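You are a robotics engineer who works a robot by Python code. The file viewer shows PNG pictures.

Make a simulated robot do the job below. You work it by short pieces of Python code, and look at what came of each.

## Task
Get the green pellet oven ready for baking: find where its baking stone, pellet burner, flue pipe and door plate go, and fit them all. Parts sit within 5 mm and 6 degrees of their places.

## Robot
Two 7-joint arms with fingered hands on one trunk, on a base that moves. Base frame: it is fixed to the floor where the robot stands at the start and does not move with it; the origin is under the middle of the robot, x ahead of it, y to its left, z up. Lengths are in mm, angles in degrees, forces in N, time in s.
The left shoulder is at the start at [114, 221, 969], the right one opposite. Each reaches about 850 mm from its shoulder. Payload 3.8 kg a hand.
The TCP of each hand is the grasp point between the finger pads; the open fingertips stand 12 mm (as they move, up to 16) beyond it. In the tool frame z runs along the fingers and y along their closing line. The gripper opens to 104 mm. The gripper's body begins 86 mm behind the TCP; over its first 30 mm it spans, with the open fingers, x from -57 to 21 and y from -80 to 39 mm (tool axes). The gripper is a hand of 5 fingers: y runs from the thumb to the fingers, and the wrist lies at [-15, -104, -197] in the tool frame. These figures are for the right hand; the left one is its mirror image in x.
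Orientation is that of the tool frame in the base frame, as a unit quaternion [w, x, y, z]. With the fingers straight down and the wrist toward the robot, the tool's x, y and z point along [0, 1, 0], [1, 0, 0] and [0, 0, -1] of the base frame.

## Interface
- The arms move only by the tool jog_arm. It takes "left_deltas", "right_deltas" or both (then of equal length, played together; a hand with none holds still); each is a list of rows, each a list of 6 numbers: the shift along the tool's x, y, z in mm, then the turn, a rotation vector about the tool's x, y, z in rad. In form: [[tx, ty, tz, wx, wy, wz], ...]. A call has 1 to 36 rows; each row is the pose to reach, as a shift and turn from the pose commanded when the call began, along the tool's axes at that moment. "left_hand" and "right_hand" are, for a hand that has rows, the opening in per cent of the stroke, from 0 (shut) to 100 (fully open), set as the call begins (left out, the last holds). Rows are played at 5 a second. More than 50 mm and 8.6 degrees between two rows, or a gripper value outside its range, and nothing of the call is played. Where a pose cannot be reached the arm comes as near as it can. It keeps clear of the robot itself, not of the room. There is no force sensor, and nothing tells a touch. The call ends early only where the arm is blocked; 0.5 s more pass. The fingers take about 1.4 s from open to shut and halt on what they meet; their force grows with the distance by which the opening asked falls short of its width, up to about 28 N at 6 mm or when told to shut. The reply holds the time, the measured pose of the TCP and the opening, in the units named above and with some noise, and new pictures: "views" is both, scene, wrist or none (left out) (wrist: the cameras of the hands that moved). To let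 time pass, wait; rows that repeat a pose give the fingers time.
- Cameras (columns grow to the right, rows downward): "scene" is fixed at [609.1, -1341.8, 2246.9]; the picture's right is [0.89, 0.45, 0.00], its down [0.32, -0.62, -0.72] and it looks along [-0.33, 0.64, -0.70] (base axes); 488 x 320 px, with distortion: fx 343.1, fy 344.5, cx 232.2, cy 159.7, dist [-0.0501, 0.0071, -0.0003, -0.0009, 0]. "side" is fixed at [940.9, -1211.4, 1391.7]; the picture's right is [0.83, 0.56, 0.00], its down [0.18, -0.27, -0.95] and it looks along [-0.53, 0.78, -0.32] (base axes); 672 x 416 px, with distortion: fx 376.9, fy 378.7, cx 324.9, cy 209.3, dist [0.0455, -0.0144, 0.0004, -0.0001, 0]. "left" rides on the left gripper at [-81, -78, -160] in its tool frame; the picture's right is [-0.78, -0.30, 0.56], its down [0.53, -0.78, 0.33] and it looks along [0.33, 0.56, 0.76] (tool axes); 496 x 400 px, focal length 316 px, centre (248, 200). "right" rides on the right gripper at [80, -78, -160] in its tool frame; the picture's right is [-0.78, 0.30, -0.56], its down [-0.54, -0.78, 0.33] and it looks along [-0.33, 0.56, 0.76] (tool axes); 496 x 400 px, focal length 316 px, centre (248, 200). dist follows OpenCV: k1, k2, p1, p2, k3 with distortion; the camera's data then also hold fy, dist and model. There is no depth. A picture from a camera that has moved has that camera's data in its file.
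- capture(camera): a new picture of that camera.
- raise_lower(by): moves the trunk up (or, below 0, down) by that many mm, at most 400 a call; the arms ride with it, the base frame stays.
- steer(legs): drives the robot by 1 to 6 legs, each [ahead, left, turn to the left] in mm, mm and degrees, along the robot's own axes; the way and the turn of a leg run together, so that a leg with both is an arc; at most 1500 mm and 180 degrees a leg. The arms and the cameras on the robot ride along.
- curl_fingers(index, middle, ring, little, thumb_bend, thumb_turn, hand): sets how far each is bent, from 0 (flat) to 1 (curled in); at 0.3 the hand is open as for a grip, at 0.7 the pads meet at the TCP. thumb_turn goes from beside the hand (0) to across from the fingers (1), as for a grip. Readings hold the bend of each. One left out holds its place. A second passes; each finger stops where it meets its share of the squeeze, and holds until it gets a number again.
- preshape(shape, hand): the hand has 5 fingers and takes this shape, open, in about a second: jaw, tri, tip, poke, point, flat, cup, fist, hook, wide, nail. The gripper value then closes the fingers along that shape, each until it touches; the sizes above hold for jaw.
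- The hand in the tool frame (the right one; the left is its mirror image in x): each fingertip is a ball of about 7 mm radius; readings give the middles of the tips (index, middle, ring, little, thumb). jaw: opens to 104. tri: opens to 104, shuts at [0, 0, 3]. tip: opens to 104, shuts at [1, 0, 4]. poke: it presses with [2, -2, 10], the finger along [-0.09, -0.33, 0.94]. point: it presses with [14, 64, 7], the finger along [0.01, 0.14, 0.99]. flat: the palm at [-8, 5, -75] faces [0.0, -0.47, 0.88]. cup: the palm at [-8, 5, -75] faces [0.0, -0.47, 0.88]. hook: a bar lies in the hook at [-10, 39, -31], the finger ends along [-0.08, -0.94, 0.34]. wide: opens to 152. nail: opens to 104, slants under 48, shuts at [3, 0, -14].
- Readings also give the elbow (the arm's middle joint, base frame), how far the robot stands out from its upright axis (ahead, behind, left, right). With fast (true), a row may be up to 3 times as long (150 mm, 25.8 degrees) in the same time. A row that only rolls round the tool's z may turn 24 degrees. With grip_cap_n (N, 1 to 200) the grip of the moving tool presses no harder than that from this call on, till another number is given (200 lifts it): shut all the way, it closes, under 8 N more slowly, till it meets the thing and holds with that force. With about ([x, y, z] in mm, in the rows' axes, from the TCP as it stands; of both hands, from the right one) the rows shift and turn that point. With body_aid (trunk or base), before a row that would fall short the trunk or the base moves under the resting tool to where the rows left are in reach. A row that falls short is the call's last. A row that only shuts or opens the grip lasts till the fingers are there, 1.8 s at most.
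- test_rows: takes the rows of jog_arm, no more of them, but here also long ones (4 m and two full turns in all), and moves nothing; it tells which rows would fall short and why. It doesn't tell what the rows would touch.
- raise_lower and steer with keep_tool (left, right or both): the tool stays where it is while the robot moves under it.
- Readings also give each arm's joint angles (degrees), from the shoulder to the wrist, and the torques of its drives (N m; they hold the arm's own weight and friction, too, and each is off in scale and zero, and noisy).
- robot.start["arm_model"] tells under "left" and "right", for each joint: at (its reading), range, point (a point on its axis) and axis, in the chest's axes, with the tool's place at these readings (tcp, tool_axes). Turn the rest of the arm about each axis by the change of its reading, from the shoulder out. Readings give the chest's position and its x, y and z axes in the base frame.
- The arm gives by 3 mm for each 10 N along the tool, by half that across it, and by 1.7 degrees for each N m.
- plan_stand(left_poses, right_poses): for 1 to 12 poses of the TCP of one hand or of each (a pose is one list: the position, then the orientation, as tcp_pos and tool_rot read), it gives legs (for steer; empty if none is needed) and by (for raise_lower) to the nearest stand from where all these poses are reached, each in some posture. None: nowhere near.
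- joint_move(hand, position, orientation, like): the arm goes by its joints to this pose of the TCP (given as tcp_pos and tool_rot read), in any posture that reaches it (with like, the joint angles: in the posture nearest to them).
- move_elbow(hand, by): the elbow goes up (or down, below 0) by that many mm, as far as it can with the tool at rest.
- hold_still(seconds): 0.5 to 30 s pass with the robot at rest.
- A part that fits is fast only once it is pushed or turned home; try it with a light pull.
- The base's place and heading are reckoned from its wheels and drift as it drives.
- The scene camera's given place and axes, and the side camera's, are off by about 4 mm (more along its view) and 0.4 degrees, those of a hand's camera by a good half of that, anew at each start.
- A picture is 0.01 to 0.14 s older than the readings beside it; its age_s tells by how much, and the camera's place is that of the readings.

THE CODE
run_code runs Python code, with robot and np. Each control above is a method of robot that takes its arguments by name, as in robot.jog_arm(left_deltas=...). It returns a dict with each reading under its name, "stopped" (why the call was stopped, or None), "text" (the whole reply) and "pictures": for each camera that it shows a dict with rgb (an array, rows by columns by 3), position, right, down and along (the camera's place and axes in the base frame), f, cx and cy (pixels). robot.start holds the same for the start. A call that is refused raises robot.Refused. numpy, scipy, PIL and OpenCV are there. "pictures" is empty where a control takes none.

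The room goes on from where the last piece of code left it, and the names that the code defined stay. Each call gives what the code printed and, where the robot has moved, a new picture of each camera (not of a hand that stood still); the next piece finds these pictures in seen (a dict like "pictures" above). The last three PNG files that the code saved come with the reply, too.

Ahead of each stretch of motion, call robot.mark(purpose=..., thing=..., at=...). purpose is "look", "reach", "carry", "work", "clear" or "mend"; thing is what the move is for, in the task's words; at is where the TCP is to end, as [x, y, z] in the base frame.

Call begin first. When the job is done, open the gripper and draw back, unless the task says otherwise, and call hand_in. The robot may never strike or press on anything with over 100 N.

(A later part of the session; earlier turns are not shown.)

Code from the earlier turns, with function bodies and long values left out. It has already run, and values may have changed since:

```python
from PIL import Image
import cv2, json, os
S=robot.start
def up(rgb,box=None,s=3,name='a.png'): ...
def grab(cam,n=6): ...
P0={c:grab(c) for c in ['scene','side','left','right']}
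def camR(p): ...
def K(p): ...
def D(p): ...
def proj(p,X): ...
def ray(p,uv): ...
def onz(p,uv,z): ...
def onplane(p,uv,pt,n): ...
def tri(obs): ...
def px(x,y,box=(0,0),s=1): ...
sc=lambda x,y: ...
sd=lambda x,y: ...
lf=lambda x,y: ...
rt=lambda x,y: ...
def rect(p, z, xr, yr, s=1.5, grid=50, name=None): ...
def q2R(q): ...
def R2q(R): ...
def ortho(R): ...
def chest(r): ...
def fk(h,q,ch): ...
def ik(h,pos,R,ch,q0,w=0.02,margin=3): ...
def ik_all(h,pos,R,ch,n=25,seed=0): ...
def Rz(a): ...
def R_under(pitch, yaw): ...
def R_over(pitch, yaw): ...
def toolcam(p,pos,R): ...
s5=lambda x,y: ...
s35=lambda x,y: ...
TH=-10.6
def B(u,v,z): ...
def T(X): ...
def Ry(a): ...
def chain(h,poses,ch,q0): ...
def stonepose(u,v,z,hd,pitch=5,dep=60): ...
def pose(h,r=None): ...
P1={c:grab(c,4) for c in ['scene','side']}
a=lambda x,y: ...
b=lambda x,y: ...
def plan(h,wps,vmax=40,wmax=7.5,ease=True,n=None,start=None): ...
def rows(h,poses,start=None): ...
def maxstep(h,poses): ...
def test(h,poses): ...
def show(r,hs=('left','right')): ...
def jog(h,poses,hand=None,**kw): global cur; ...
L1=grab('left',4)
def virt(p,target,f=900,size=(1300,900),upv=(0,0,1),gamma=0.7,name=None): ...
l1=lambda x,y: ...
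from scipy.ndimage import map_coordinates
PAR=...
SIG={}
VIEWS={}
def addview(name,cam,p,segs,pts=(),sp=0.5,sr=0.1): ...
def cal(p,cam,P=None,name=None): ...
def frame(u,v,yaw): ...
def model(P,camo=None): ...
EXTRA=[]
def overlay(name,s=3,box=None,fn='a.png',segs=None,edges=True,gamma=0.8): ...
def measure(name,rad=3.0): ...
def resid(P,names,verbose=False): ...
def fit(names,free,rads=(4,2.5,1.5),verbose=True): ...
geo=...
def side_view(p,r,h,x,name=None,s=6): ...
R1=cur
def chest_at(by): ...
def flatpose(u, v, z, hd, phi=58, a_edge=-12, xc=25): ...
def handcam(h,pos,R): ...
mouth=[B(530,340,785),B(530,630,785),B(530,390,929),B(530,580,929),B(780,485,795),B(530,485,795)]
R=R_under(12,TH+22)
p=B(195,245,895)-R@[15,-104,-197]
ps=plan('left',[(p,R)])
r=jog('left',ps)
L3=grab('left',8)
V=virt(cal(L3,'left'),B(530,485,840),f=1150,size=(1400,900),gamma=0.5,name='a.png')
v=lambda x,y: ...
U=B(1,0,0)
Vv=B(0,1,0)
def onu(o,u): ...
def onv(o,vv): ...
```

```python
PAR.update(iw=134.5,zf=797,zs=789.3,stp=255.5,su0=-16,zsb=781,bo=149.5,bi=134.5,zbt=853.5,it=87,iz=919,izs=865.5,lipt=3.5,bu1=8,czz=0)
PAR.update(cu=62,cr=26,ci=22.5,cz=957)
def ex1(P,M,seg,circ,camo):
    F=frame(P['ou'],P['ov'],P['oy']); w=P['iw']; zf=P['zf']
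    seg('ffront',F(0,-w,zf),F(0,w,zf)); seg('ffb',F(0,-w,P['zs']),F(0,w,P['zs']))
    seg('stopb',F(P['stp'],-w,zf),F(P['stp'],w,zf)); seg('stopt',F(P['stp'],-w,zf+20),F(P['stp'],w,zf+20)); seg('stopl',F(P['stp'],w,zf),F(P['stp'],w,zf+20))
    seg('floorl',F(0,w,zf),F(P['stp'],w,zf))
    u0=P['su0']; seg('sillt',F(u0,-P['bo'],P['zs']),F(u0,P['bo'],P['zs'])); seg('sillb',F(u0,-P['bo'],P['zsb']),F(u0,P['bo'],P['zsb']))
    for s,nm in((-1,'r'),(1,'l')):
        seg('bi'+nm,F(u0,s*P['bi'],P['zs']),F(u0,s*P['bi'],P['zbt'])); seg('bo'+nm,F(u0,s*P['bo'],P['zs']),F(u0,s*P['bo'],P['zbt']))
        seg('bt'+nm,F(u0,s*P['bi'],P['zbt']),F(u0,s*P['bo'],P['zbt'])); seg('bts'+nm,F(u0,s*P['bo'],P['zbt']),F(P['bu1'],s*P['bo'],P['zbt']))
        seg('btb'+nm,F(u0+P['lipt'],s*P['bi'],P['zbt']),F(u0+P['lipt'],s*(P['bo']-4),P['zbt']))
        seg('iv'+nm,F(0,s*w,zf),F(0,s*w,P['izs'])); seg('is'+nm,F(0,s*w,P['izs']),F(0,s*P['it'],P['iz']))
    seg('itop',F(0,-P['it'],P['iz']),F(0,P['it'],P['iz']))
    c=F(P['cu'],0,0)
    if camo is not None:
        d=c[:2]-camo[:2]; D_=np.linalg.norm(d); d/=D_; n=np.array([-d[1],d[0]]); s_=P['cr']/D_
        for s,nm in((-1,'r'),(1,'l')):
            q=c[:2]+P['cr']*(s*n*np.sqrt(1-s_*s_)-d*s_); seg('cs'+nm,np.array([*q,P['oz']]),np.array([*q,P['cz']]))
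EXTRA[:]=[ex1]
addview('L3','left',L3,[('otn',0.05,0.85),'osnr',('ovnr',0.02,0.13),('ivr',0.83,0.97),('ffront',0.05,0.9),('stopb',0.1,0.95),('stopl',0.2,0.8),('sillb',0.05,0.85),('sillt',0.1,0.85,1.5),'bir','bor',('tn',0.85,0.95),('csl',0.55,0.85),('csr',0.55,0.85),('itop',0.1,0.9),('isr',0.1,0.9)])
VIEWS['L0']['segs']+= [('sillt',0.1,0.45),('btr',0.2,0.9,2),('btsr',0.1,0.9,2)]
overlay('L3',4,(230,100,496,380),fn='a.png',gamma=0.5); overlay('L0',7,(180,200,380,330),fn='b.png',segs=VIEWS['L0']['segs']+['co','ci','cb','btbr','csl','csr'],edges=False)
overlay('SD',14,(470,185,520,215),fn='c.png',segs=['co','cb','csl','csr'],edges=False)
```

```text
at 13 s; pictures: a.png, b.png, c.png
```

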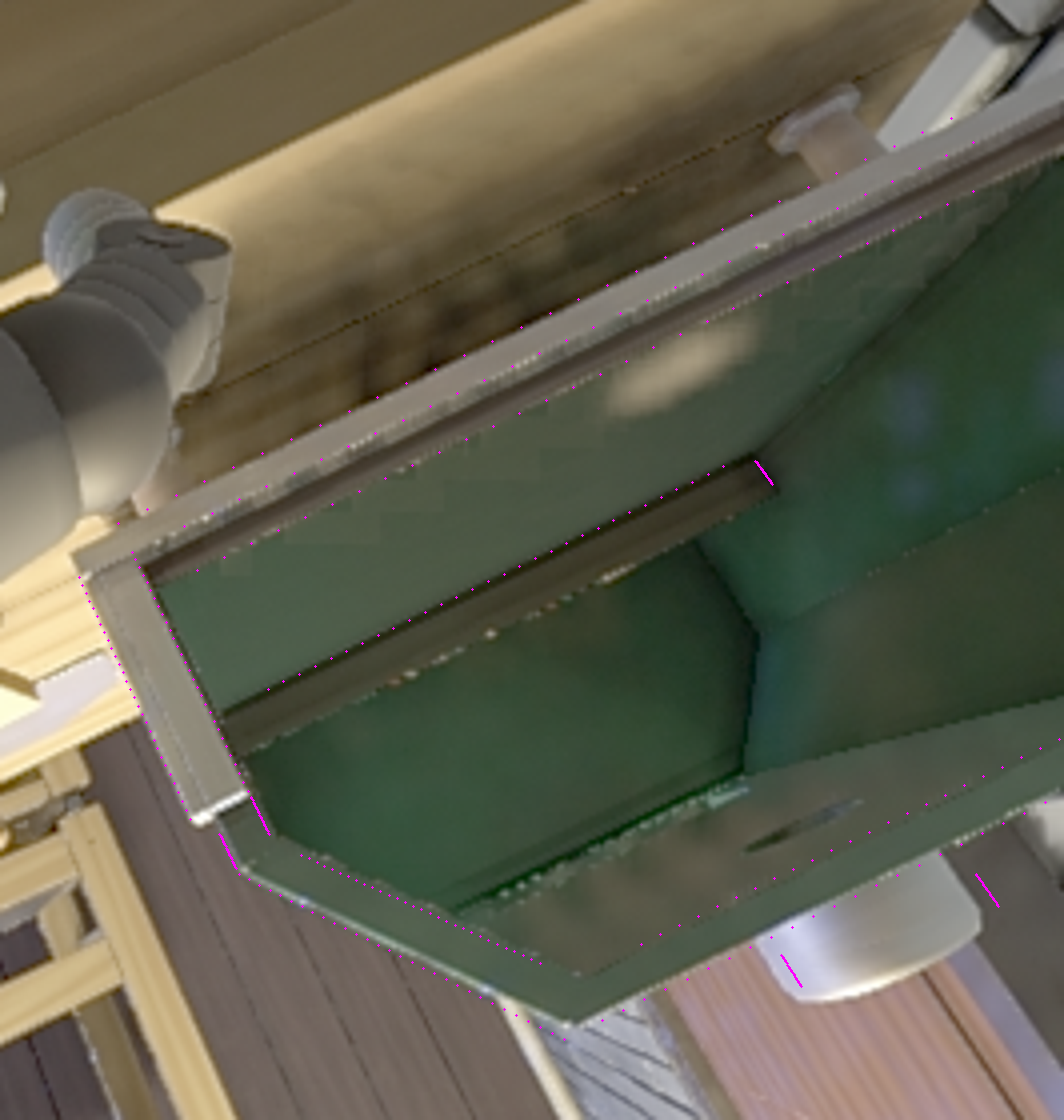

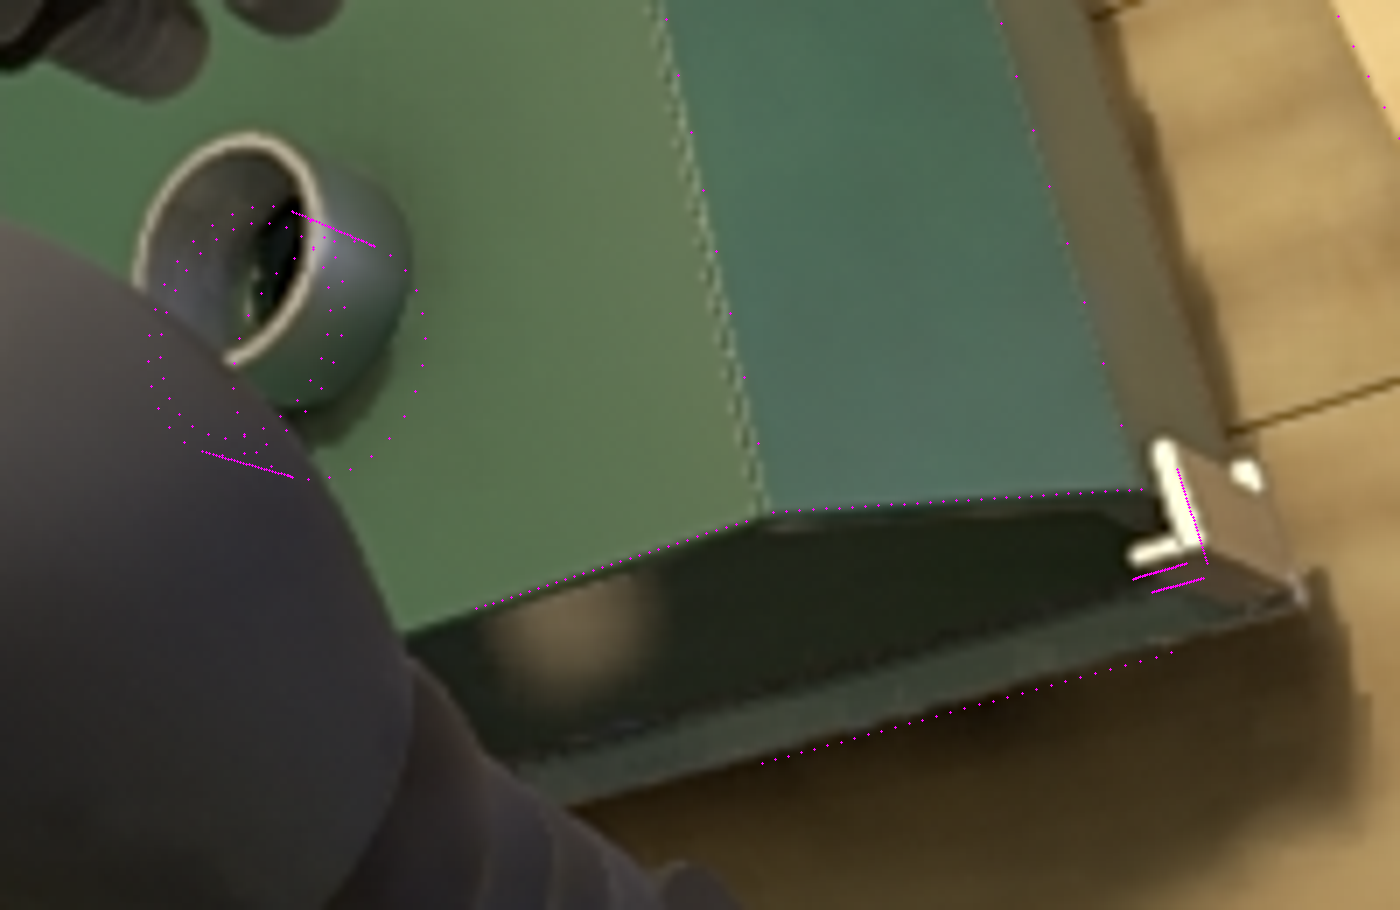

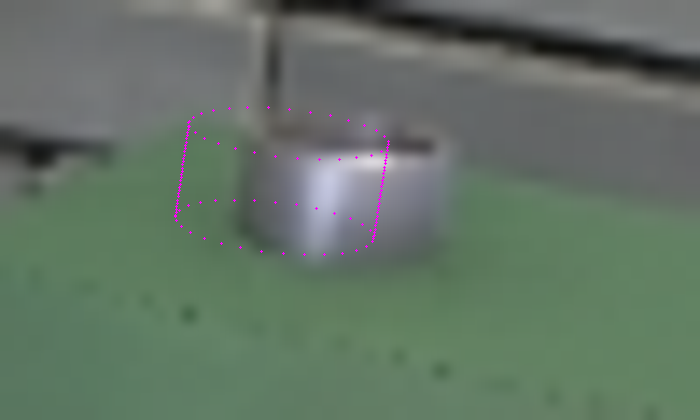

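```python
PAR.update(cu=82,cz=958,su0=-11,zs=788.5,zsb=781,oz=927.5,iz=918.5,izs=864)
VIEWS['L0']['segs']=[s for s in VIEWS['L0']['segs'] if s[0] not in('btr','btsr')]+[('cb',0.6,0.9,2)]
VIEWS['SD']['segs']+=[('csl',0.15,0.6),('csr',0.2,0.7)]
l7=lambda x,y:px(x,y,(180,200),7)
VIEWS['L3']['segs']+=[('co',0.47,0.68)]
# bright collar rim (middle of the rim) as points measured by intensity ridge
def ridge(name,n,ts,rad=3):
    Vw=VIEWS[name]; p=cal(Vw['p'],Vw['cam'],name=name); M=model(PAR,p['position']); img=np.asarray(p['rgb'],float).mean(2)
    t=np.array(ts); uv=proj(p,M[n](t)); tg=proj(p,M[n](t+1e-3))-uv; tg/=np.linalg.norm(tg,axis=1)[:,None]; nr=np.stack([-tg[:,1],tg[:,0]],1)
    off=np.arange(-rad,rad+.01,0.1);E=[]
    from scipy.ndimage import gaussian_filter1d
    for i in range(len(t)):
        q=uv[i]+np.outer(off,nr[i]); pr=gaussian_filter1d(map_coordinates(img,[q[:,1],q[:,0]],order=3),4); E.append(q[np.argmax(pr)])
    return (n,t,np.array(E),nr)
_measure0=measure
def measure(name,rad=3.0):
    _measure0(name,rad)
    for n,ts in VIEWS[name].get('ridges',[]): VIEWS[name]['meas'].append(ridge(name,n,ts,min(rad,3)))
VIEWS['L0']['ridges']=[('cm',np.linspace(0.55,1.15,12))]
SIG['iw']=(134.5,1); 
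geo2=geo+['iw','zf','zs','stp','su0','zsb','bo','bi','it','iz','izs','cu','cr','cz']
SIG['ci']=(23,0.5)
fit(['L0','R0','L1','SC','SD','L3'],geo2+[k for k in SIG if k!='iw'],rads=(3,2,1.5))
overlay('L3',4,(230,100,496,380),fn='a.png',gamma=0.5); overlay('L0',7,(180,200,380,330),fn='b.png',segs=VIEWS['L0']['segs']+['cm','btbr','btr','btsr'])
```

```text
L0  tn:-0.0/0.1 sn:-0.0/0.0 sf:-0.0/0.1 sl:0.1/0.1 otn:0.2/0.1 otf:-0.2/0.2 otr:-0.2/0.1 osr:-0.1/0.4 osnr:0.2/0.2 osfr:-0.5/0.2 hr:-0.1/0.1 hf:-0.0/0.1 hn:-0.0/0.0 db:0.0/0.1 dl:-0.0/0.1 dr:-0.1/0.1 dsl:0.1/0.2 dsr:-0.0/0.1 dt:-0.0/0.0 dt:0.1/0.0 sillt:0.0/0.2 cb:0.2/0.5 cm:0.3/0.2
R0  tn:0.0/0.1 sn:0.0/0.0 sf:0.0/0.1 sr:-0.0/0.1 sl:-0.0/0.0 db:-0.0/0.1 dt:-0.1/0.0 dl:-0.1/0.1 dr:0.1/0.1 dsl:-0.1/0.4 dsr:0.2/0.2 bn:0.0/0.1 bl:-0.0/0.1 br:-0.0/0.0 bf:0.0/0.0 bf:-0.0/0.0 fl:-0.1/0.1 fr:0.1/0.1 fc:0.1/0.4
L1  tn:0.0/0.4 sn:0.1/0.1 snb:0.1/0.4 sf:-0.2/0.2 fl:0.2/0.1 fr:-0.1/0.1
   pt [ 0.2 -0.2]
   pt [1.7 1.2]
   pt [-1.3 -1.9]
SC  sn:0.0/0.2 sf:-0.1/0.1 sl:-0.0/0.1 sr:-0.2/0.2 otn:-0.0/0.2 otf:-0.1/0.1 otl:-0.0/0.4 otr:-0.1/0.2 osr:-0.2/0.2 osnr:0.2/0.1 osfr:0.0/0.1 hn:-0.1/0.1 hf:0.1/0.0 hl:-0.3/0.1 hr:0.2/0.1 dl:0.2/0.1 dsl:0.4/0.1 dt:0.3/0.2 dsr:-0.0/0.2 dr:0.0/0.0 fl:-0.1/0.0 fr:-0.0/0.1 fc:0.1/0.5 tn:0.2/0.0
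SD  sn:-0.0/0.3 sl:0.1/0.1 sr:-0.1/0.4 sf:-0.1/0.1 otn:-0.3/0.3 otf:0.1/0.1 otl:-0.0/0.1 otr:-0.2/0.4 osr:0.3/0.6 osnr:0.2/0.2 osfr:-0.2/0.1 ovfr:0.0/0.6 hn:0.1/0.2 hf:0.0/0.1 hl:0.1/0.2 hr:-0.0/0.0 fl:0.0/0.1 fr:0.0/0.3 fc:-0.1/0.2 dsr:-0.6/0.8 dt:-0.9/0.6 csl:0.1/0.1 csr:-0.1/0.1
L3  otn:-0.2/0.2 osnr:-0.1/0.3 ovnr:-0.1/0.1 ivr:-0.1/0.0 ffront:0.0/0.6 stopb:0.0/0.1 stopl:-0.1/0.1 sillb:0.1/0.2 sillt:0.0/0.2 bir:-0.0/0.1 bor:0.2/0.3 tn:-0.0/0.0 csl:0.1/0.0 csr:-0.8/0.0 itop:-0.1/0.5 isr:-0.0/0.4 co:-0.0/0.2
zt=739.01(1.3) ue=450.51(1.3) ty=-0.02(0.1) su=594.29(1.4) sv=149.58(0.7) sy=4.63(0.1) sL=249.31(0.6) sW=262.70(0.7) sz=776.24(1.3) st=10.92(0.2) ou=530.10(1.4) ov=486.46(0.8) oy=-0.04(0.1) oL=379.32(0.9) ot=95.45(0.4) ow=145.98(0.5) oz=928.47(1.2) ozs=868.12(1.3) h0=285.32(0.8) h1=353.77(1.0) hw=59.34(0.7) du=818.90(1.7) dv=170.47(0.9) dy=-1.52(0.2) dw=143.95(0.4) dh1=78.66(1.1) dh2=136.16(0.7) dt=94.24(1.0) dz=743.55(1.5) bu=610.56(1.2) bv=-52.71(0.9) by=0.02(0.3) bL=139.85(0.7) bW=85.34(0.4) fu=828.68(1.6) fv=-66.11(1.0) fr=29.75(0.2) fcr=42.54(0.4) fcz=1012.51(1.2) iw=135.01(0.5) zf=797.96(1.3) zs=790.39(1.3) stp=252.88(2.4) su0=-14.53(0.5) zsb=782.04(1.3) bo=151.82(0.5) bi=136.97(0.5) it=85.61(0.7) iz=921.65(1.2) izs=865.30(1.4) cu=78.92(0.5) cr=26.72(0.3) cz=959.19(1.2) left0=0.00(0.7) left1=0.86(1.1) left2=0.69(1.3) left3=-0.18(0.1) left4=0.20(0.1) left5=0.10(0.1) right0=1.71(1.6) right1=-0.19(1.4) right2=-2.13(1.5) right3=-0.00(0.1) right4=-0.26(0.1) right5=0.14(0.1) scene0=-0.30(3.4) scene1=1.74(3.5) scene2=-0.84(3.4) scene3=0.26(0.1) scene4=0.08(0.1) scene5=0.05(0.1) side0=1.14(2.6) side1=-0.40(2.5) side2=0.11(3.1) side3=0.19(0.1) side4=0.02(0.1) side5=-0.01(0.1) ci=22.45(0.4)
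at 13 s; pictures: a.png, b.png
```

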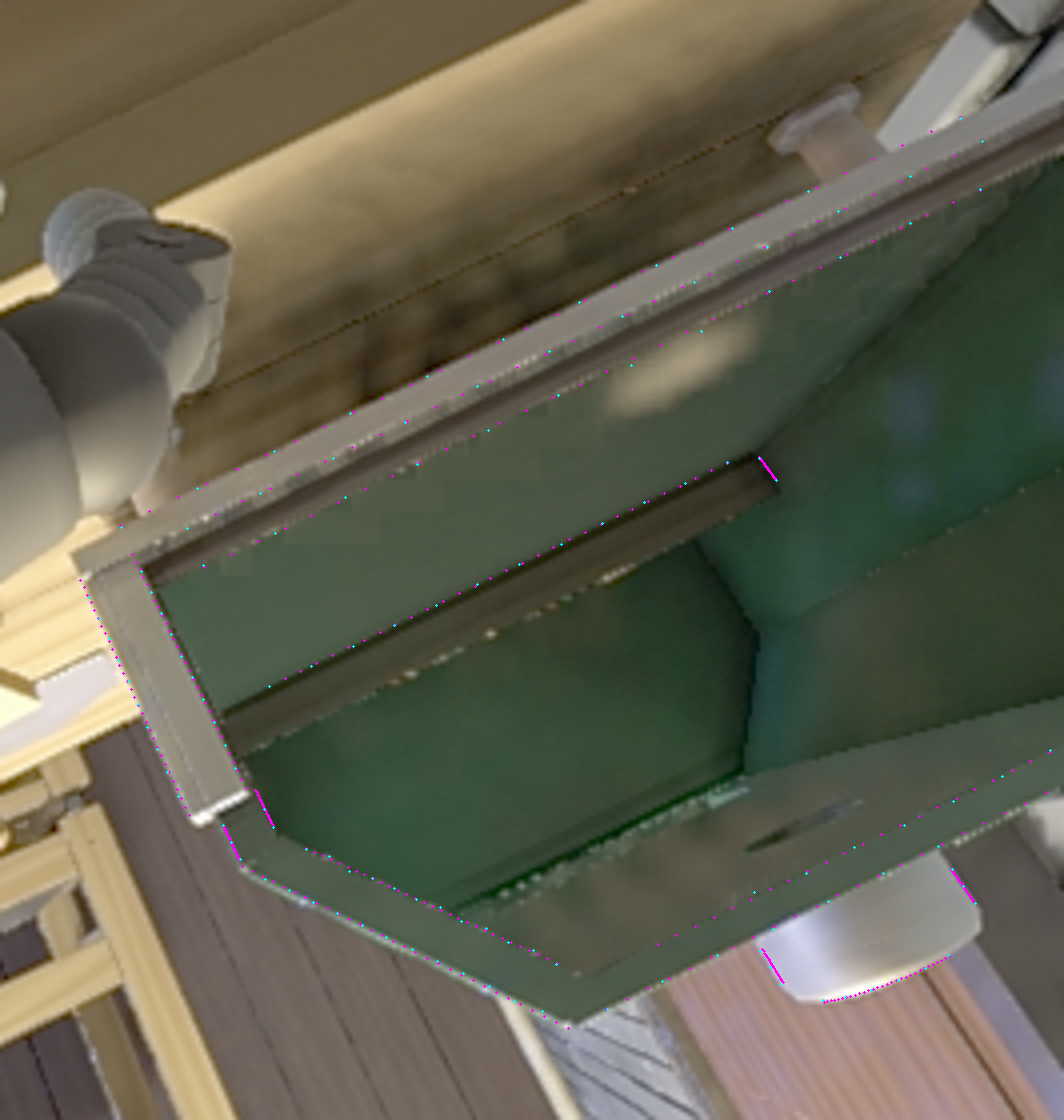

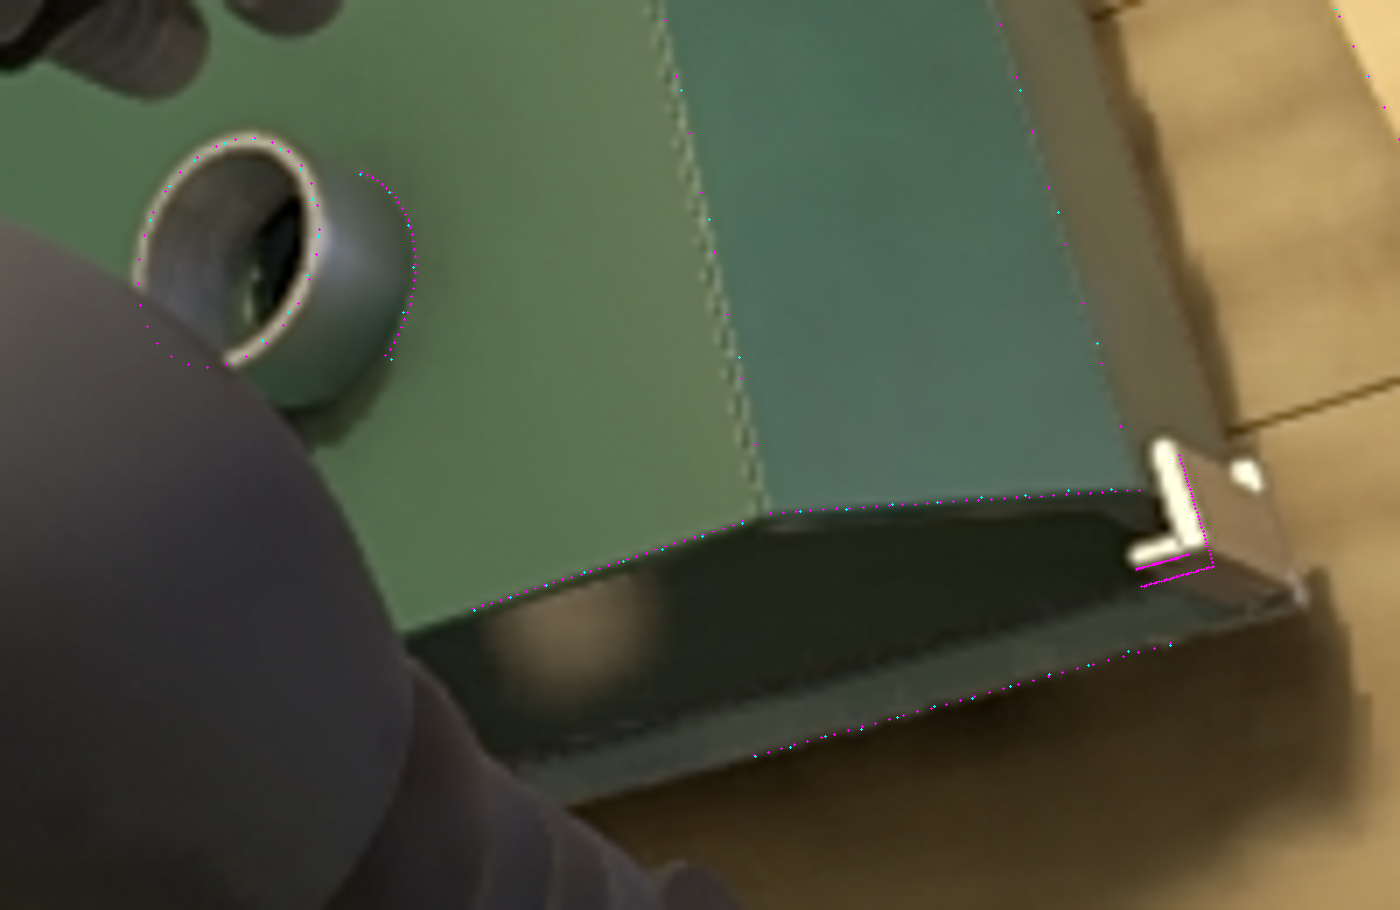

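```python
def ah(t):
    t=np.array(t,float); return np.stack([t[...,0],0.883*t[...,1]+0.469*t[...,2],-0.469*t[...,1]+0.883*t[...,2]+68.5],-1)
robot.mark(purpose='reach',thing='baking stone',at=[450,60,825])
r=robot.curl_fingers(index=0.04,middle=0.02,ring=0.03,little=0.03,thumb_bend=0.82,thumb_turn=1.0,hand='left'); cur=r
print(r['left_bend'],r['left_fingertips'],r['left_opening']); print(ah(r['left_fingertips']))
r=robot.raise_lower(by=-80,keep_tool='both'); cur=r
print(r['left_bend'],r['left_fingertips'],r['left_opening']); print(ah(r['left_fingertips']))
show(r); print(r['chest position'],r['chest axes'],r['stands out'])
L4=grab('left',2); up(255*(L4['rgb']/255)**0.6,None,2,'a.png')
```

```text
[0.01, 0.02, 0.03, 0.03, 0.9, 0.31] [[-10.7, 94.0, -21.1], [10.5, 104.0, -16.9], [32.4, 93.7, -21.5], [52.0, 74.2, -34.9], [-52.6, 16.9, -23.0]] 72.3
[[-10.7  73.1   5.8]
 [ 10.5  83.9   4.8]
 [ 32.4  72.7   5.6]
 [ 52.   49.2   2.9]
 [-52.6   4.1  40.3]]
[0.01, 0.02, 0.03, 0.03, 0.93, 0.31] [[-10.7, 94.0, -21.1], [10.5, 104.0, -16.9], [32.4, 93.7, -21.5], [52.0, 74.2, -34.9], [-56.3, 14.3, -21.4]] 76.8
[[-10.7  73.1   5.8]
 [ 10.5  83.9   4.8]
 [ 32.4  72.7   5.6]
 [ 52.   49.2   2.9]
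 [-56.3   2.6  42.9]]
t 16.4 stopped None
left T [388.6 339.4 835. ] err [0.5 0.2 0.8] [ 0.2 -0.  -0.2] open 76.8 q [67.8, 66.3, -114.7, 130.5, -25.2, -79.4, -64.6] tau [7.99, 3.83, 5.16, 3.08, -1.21, -0.53, 0.03] elbT [  74.6  498.8 1066.3]
right T [ 488.5  -84.7 1140.5] err [-1.4 -0.7  2.1] [ 0.1 -0.1 -0. ] open 103.6 q [118.1, 58.7, -77.8, 119.4, -98.7, 92.2, -120.4] tau [9.58, -0.54, 7.33, -1.37, -0.73, -0.38, 0.26] elbT [ 293.2 -408.9 1217.5]
[9.1, 0.8, 1154.6] [[0.9904, 0.0, -0.1379], [0.0, 1.0, 0.0], [0.1379, 0.0, 0.9904]] [541.0, 317.0, 548.0, 525.0]
at 16 s; pictures: scene, left, side, a.png
```

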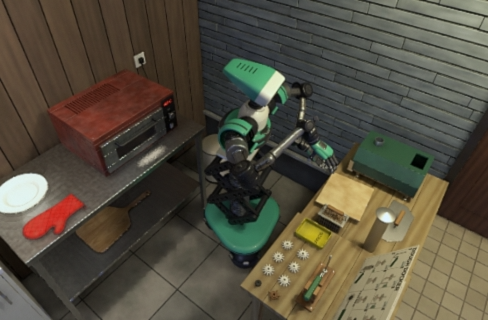

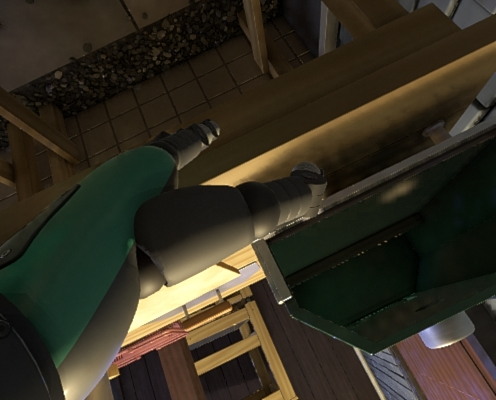

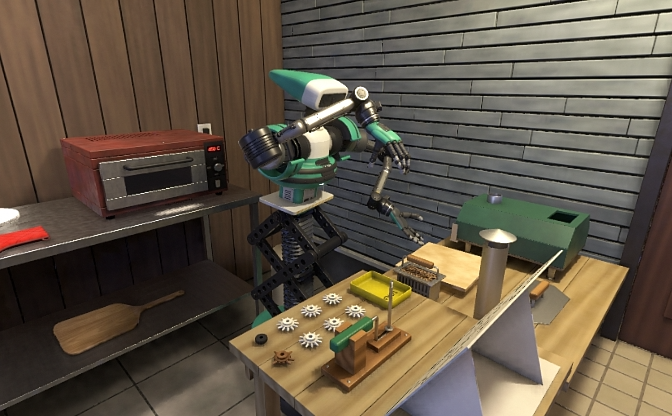

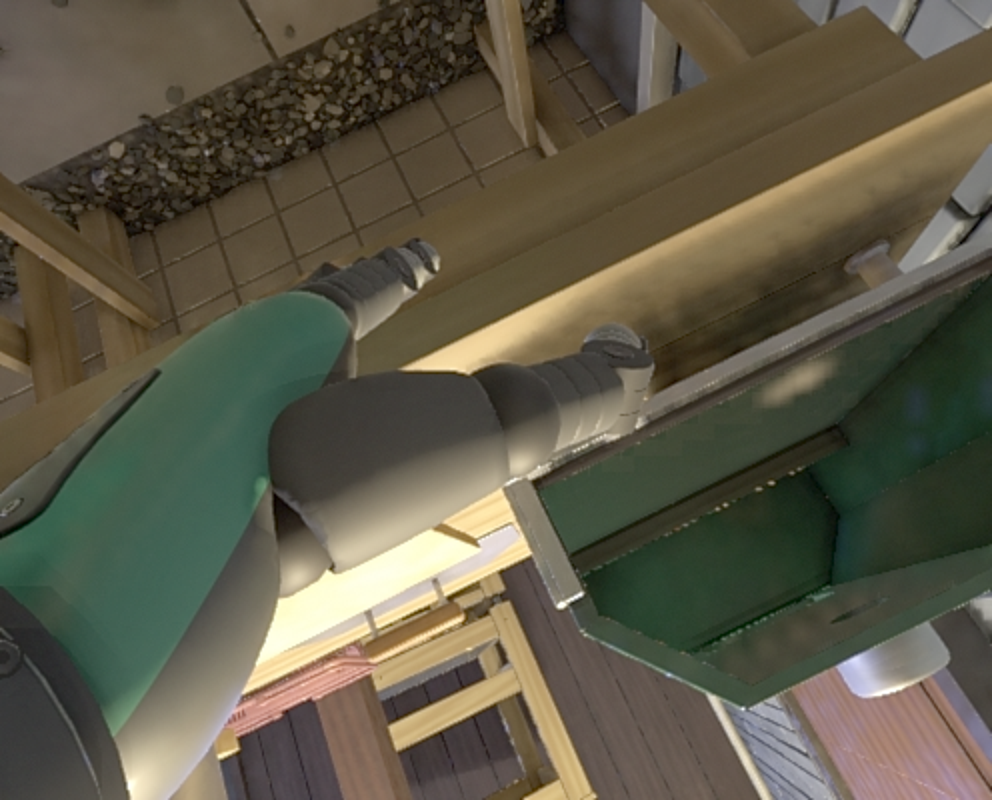

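```python
R4=cur
def palm_view(p,r,h,x,name,s=6):
    pos,R=pose(h,r); c=toolcam(cal(p,h),pos,R)
    ar=(-90,110); hr=(-50,80)
    vv,uu=np.mgrid[0:(hr[1]-hr[0])*s,0:(ar[1]-ar[0])*s]
    a_=ar[0]+uu/s; h_=hr[1]-vv/s-68.5
    X=np.stack([np.full(uu.shape,float(x)),0.883*a_-0.469*h_,0.469*a_+0.883*h_],-1)
    uv=proj(c,X.reshape(-1,3)).astype(np.float32).reshape(*uu.shape,2)
    im=cv2.remap(np.asarray(p['rgb']).astype(np.float32),uv[...,0],uv[...,1],cv2.INTER_CUBIC).clip(0,255); im=(255*(im/255)**0.5).astype('uint8')
    for a in range(ar[0],ar[1],10):
        cv2.putText(im,str(a),((a-ar[0])*s,14),0,0.4,(0,255,255),1)
        for y in range(hr[0],hr[1],10): cv2.circle(im,((a-ar[0])*s,(hr[1]-y)*s),1,(0,255,255),-1)
    for y in range(hr[0],hr[1],10): cv2.putText(im,str(y),(0,(hr[1]-y)*s),0,0.4,(0,255,255),1)
    for t in ah(r[h+'_fingertips']): cv2.circle(im,(int((t[1]-ar[0])*s),int((hr[1]-t[2])*s)),4,(255,0,0),-1)
    Image.fromarray(im).save(name)
palm_view(L4,R4,'left',-9,'a.png'); palm_view(L1,R1,'left',-7,'b.png')
sdp=grab('side',6); up(255*(sdp['rgb']/255)**0.7,(360,185,440,255),14,'c.png')
```

```text
at 16 s; pictures: a.png, b.png, c.png
```

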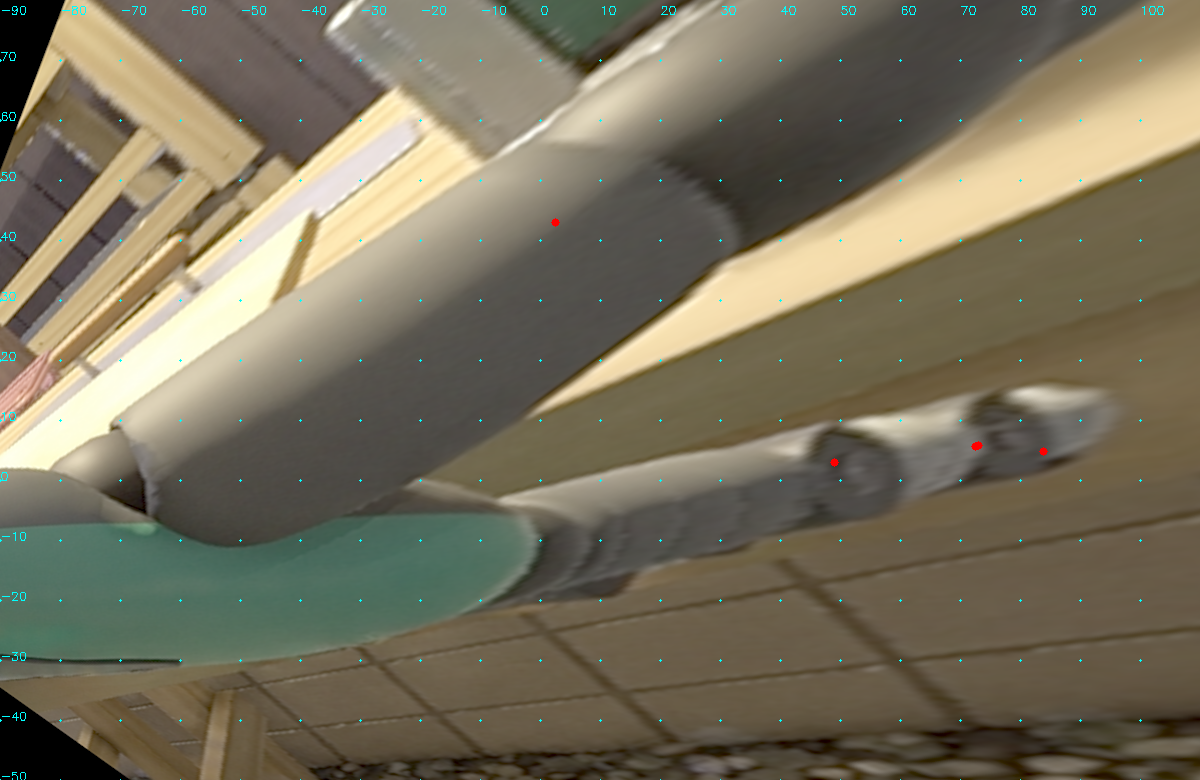

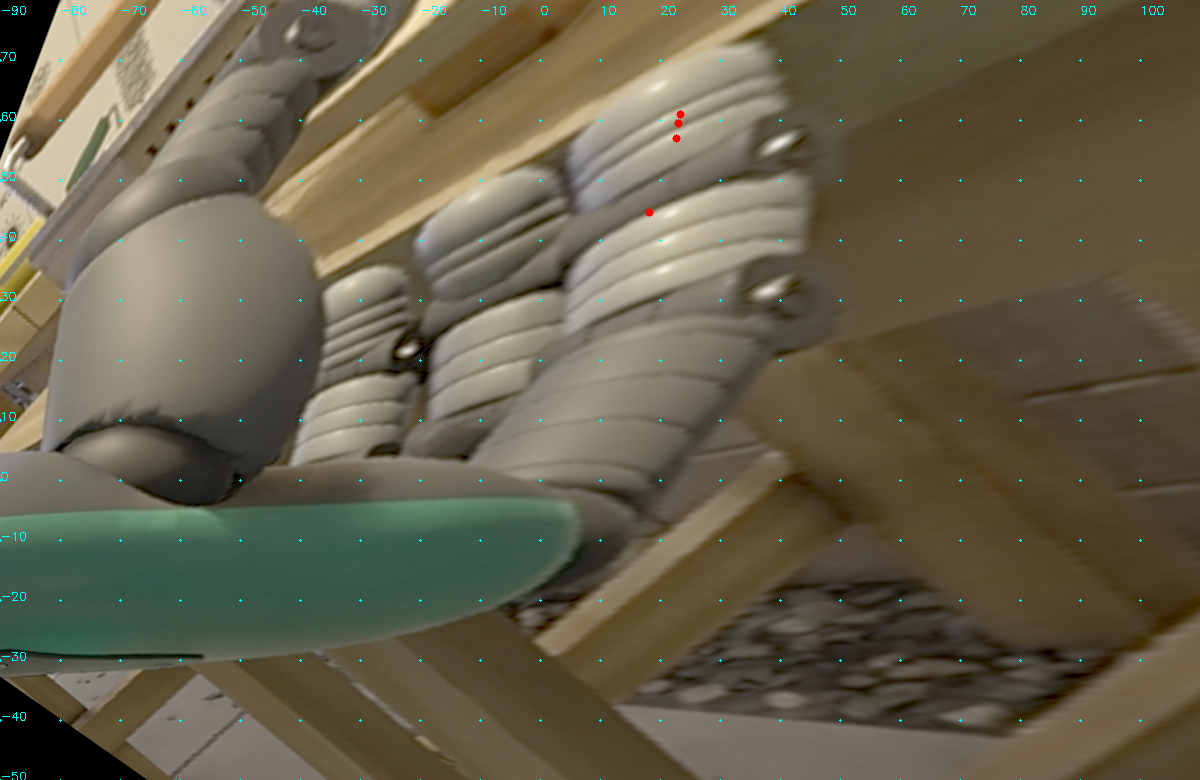

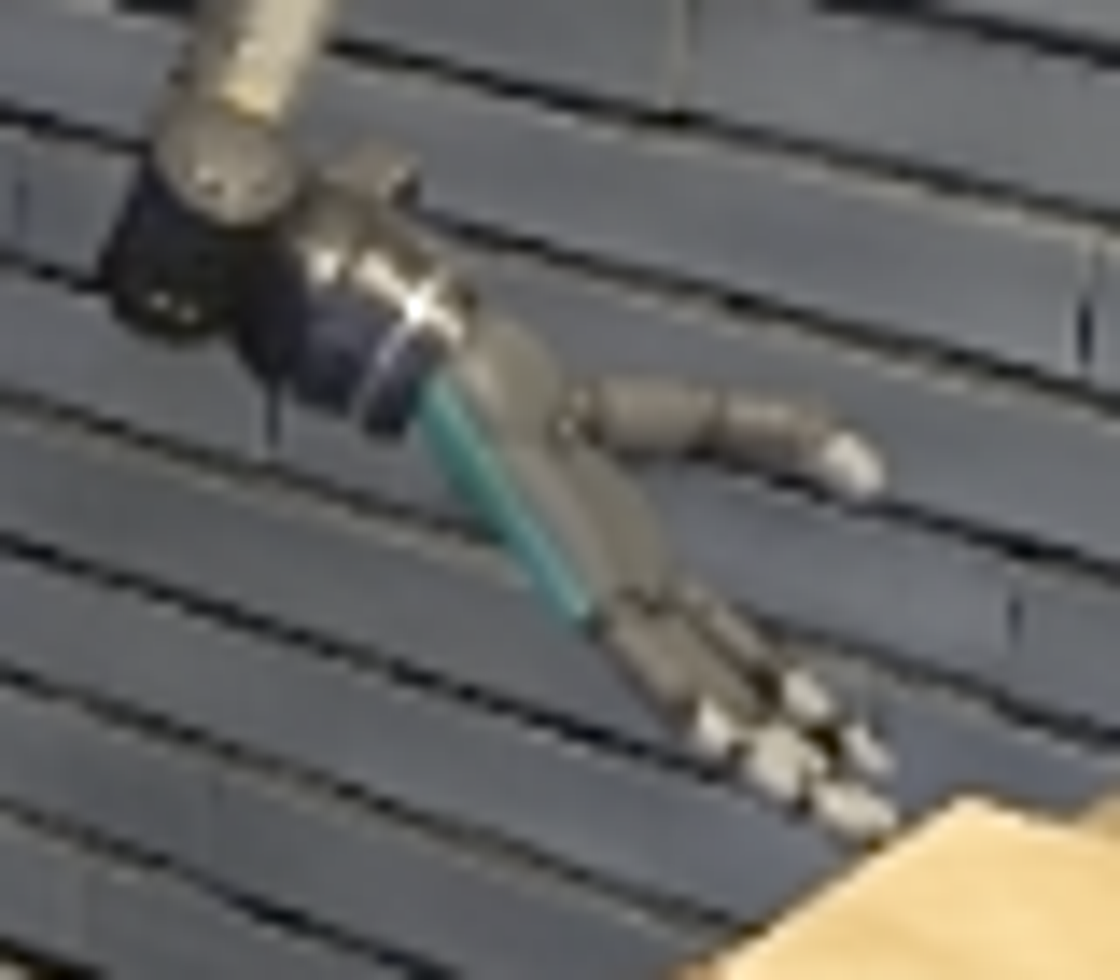

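```python
def tp(x,a,h): return np.array([x,0.883*a-0.469*(h-68.5),0.469*a+0.883*(h-68.5)])
SY=PAR['sy']; Rs_=Rz(TH+SY)
edge=B(PAR['su'],PAR['sv'],0)+Rs_@np.array([-PAR['sL']/2,0,0])   # near edge centre, z=0
ZG=(740+765.3)/2
def grip_pose(back,xc=15,phi=49.5,dz=0,side=0,yaw=0):
    # point (xc, a=-8, finger axis h=-12.8) is put 'back' mm in front of the stone's near edge, mid gap
    R=R_under(phi,TH+SY+yaw); return edge+Rs_@np.array([-back,side,ZG+dz])-R@tp(xc,-8,-12.8),R
p,R=grip_pose(112,side=35,yaw=-8)
print(T(p),'wrist',p+R@[15,-104,-197],'flat tip',T(p+R@tp(10,91,6)))
robot.mark(purpose='reach',thing='baking stone',at=list(map(float,grip_pose(0)[0])))
ps=plan('left',[(p,R)]); t_=test('left',ps)
if 'every row' in t_['text']:
    r=jog('left',ps,hand=20); print(r['left_bend'],r['left_shape']); print(ah(r['left_fingertips']))
```

```text
[381.9 178.8 830.3] wrist [203.7 141.  748. ] flat tip [456.4 164.4 749.5]
test 9 [22.3  6.3] every row is in reach
left fingertips at the last pose, as now bent (base frame): [[468.0, 103.0, 754.0], [473.0, 79.0, 750.0], [458.0, 61.0, 753.0], [429.0, 47.0, 756.0], [419.0, 161.0, 805.0]]
t 18.7 stopped None
left T [382.2 179.4 829.1] err [ 0.4  0.5 -1.2] [ 0.2 -0.1  0.1] open 19.2 q [55.4, 38.6, -122.1, 102.6, -73.7, -92.4, -51.7] tau [9.09, 1.04, 4.06, 3.69, -1.09, -0.75, -0.03] elbT [144.3 417.5 971. ]
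[0.62, 0.62, 0.62, 0.62, 0.63, 1.0] jaw
[[ -5.9  17.6  63.7]
 [ 11.   17.   64.2]
 [ 28.2  16.2  59.7]
 [ 43.1  12.4  48.2]
 [ -0.9 -13.9  80.1]]
at 19 s; pictures: scene, left, side
```

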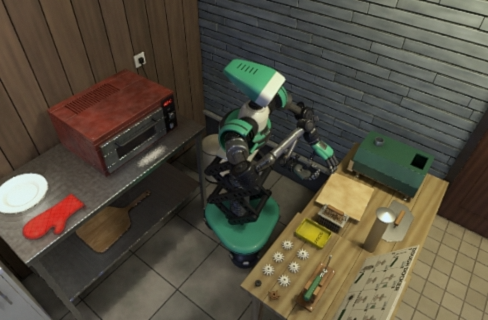

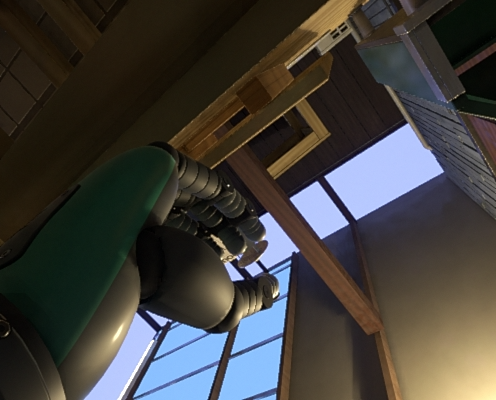

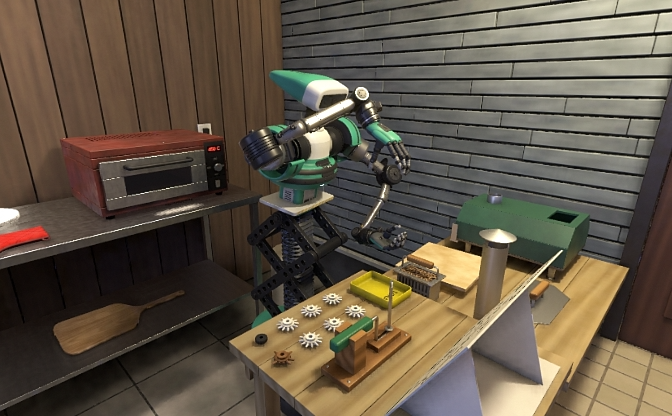

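```python
L5=grab('left',3); R5=cur
r=robot.curl_fingers(index=0.04,middle=0.04,ring=0.03,little=0.01,thumb_bend=0.83,hand='left'); cur=r
print(r['left_bend'],r['left_opening']); print(ah(r['left_fingertips']))
L6=grab('left',3); R6=cur
V=virt(cal(L5,'left'),B(480,200,760),f=1000,size=(1200,700),gamma=0.55,name='a.png')
```

```text
[0.19, 0.2, 0.18, 0.14, 0.95, 0.83] 43.8
[[-9.4 62.9 29. ]
 [10.7 67.3 33.9]
 [29.4 63.  24.9]
 [50.3 47.7 12.5]
 [-5.1  9.3 53.4]]
at 20 s; pictures: scene, left, side, a.png
```

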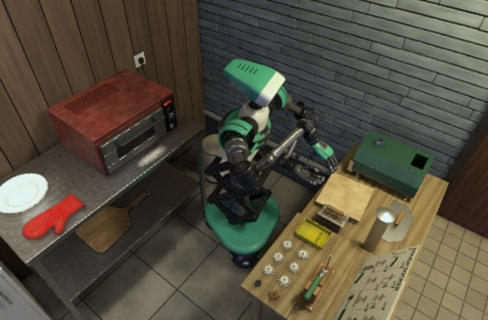

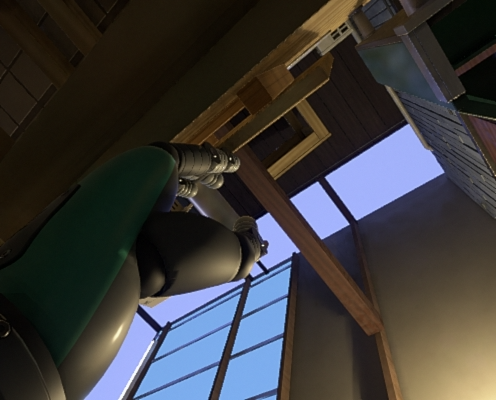

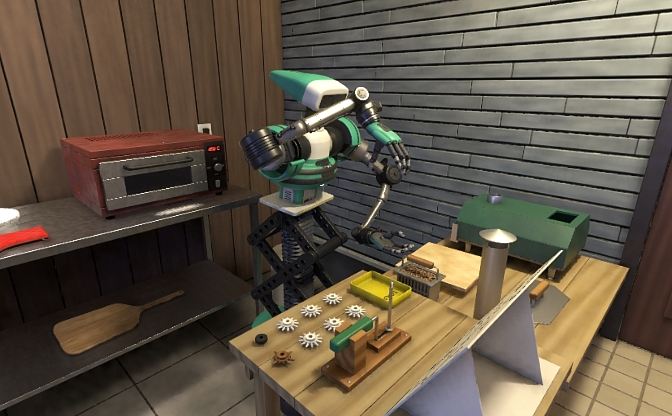

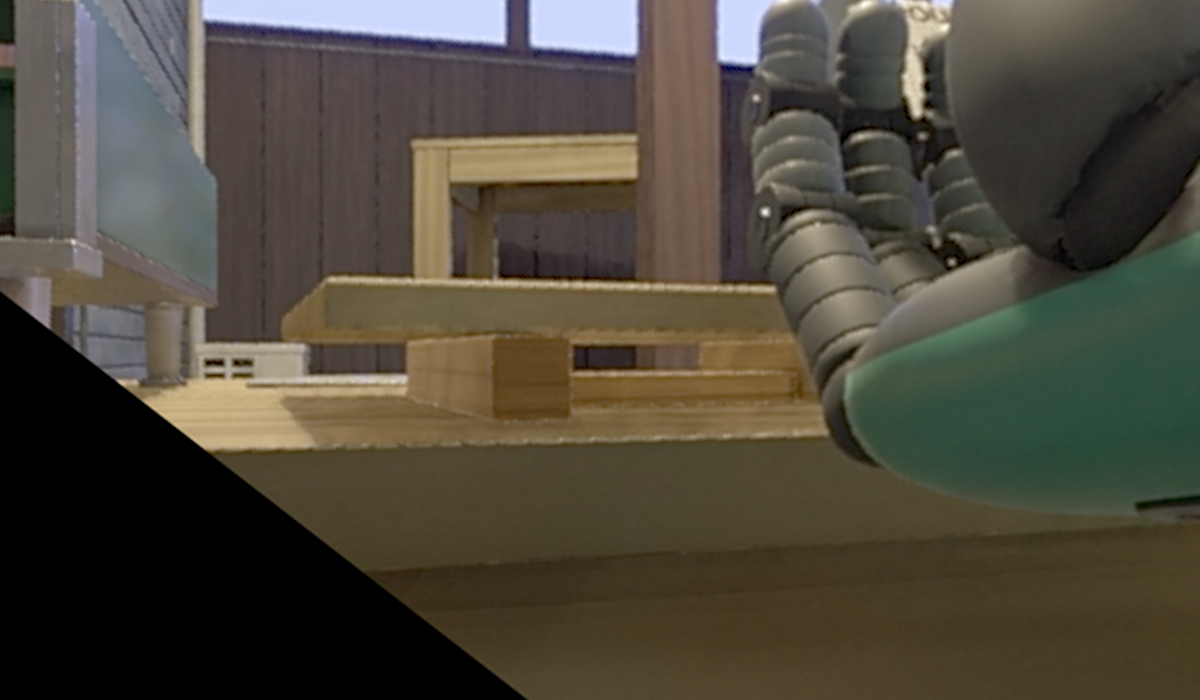

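```python
addview('L5','left',L5,[('tn',0.65,0.78),('sn',0.5,0.97),('snb',0.5,0.97),('snb',0.8,0.97),('sillb',0.01,0.05)])
VIEWS['L5']['segs']=[('tn',0.35,0.52),('sn',0.5,0.97),('snb',0.5,0.97)]
fit(['L0','R0','L1','SC','SD','L3','L5'],geo2+[k for k in SIG if k!='iw'],rads=(2.5,1.5),verbose=False)
resid(PAR,['L5'],True); print({k:round(PAR[k],1) for k in ['zt','ue','su','sv','sy','sz','st','sL','sW','ou','ov','zf']})
ZG=(PAR['zt']+0.7+PAR['sz']-PAR['st'])/2; edge=B(PAR['su'],PAR['sv'],0)+Rs_@np.array([-PAR['sL']/2,0,0]); print(ZG)
p,R=grip_pose(103,dz=1)
ps=plan('left',[(p,R)],vmax=10,wmax=2.5); t_=test('left',ps)
if 'every row' in t_['text']:
    r=jog('left',ps); print(r['left_bend']); print(ah(r['left_fingertips']))
    pp,RR=pose('left'); print([T(pp+RR@np.array(t)) for t in r['left_fingertips']])
    L7=grab('left',3); R7=cur
    V=virt(cal(L7,'left'),B(480,160,760),f=1100,size=(1200,700),gamma=0.55,name='a.png')
```

```text
L5  tn:-0.0/0.2 sn:-0.4/0.3 snb:0.5/0.6
{'zt': 738.1, 'ue': 451.0, 'su': 594.8, 'sv': 149.4, 'sy': 4.6, 'sz': 775.9, 'st': 11.4, 'sL': 249.5, 'sW': 262.9, 'ou': 530.7, 'ov': 486.7, 'zf': 797.3}
751.6819740805412
test 6 [7.7 1.9] every row is in reach
left fingertips at the last pose, as now bent (base frame): [[467.0, 77.0, 779.0], [470.0, 57.0, 781.0], [463.0, 38.0, 775.0], [442.0, 20.0, 765.0], [420.0, 78.0, 814.0]]
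t 21.7 stopped None
left T [392.7 148.3 829. ] err [ 0.8  0.2 -1.3] [ 0.2 -0.1  0. ] open 67.6 q [51.7, 29.7, -117.0, 98.3, -67.7, -98.1, -58.6] tau [9.64, 0.66, 4.36, 4.1, -1.28, -0.68, 0.04] elbT [160.1 380.6 945. ]
[0.03, 0.04, 0.03, 0.0, 0.87, 0.87]
[[-10.5  72.3   7.9]
 [ 10.9  82.8   8.2]
 [ 31.9  73.5   5.5]
 [ 53.   49.8   2.1]
 [ -0.7   8.8  58.8]]
[array([449.3, 163.6, 754.3]), array([461.3, 143.2, 752.4]), array([453.5, 121.4, 751.7]), array([431.4,  98.5, 753.3]), array([399.1, 149.5, 817.6])]
at 22 s; pictures: scene, left, side, a.png
```

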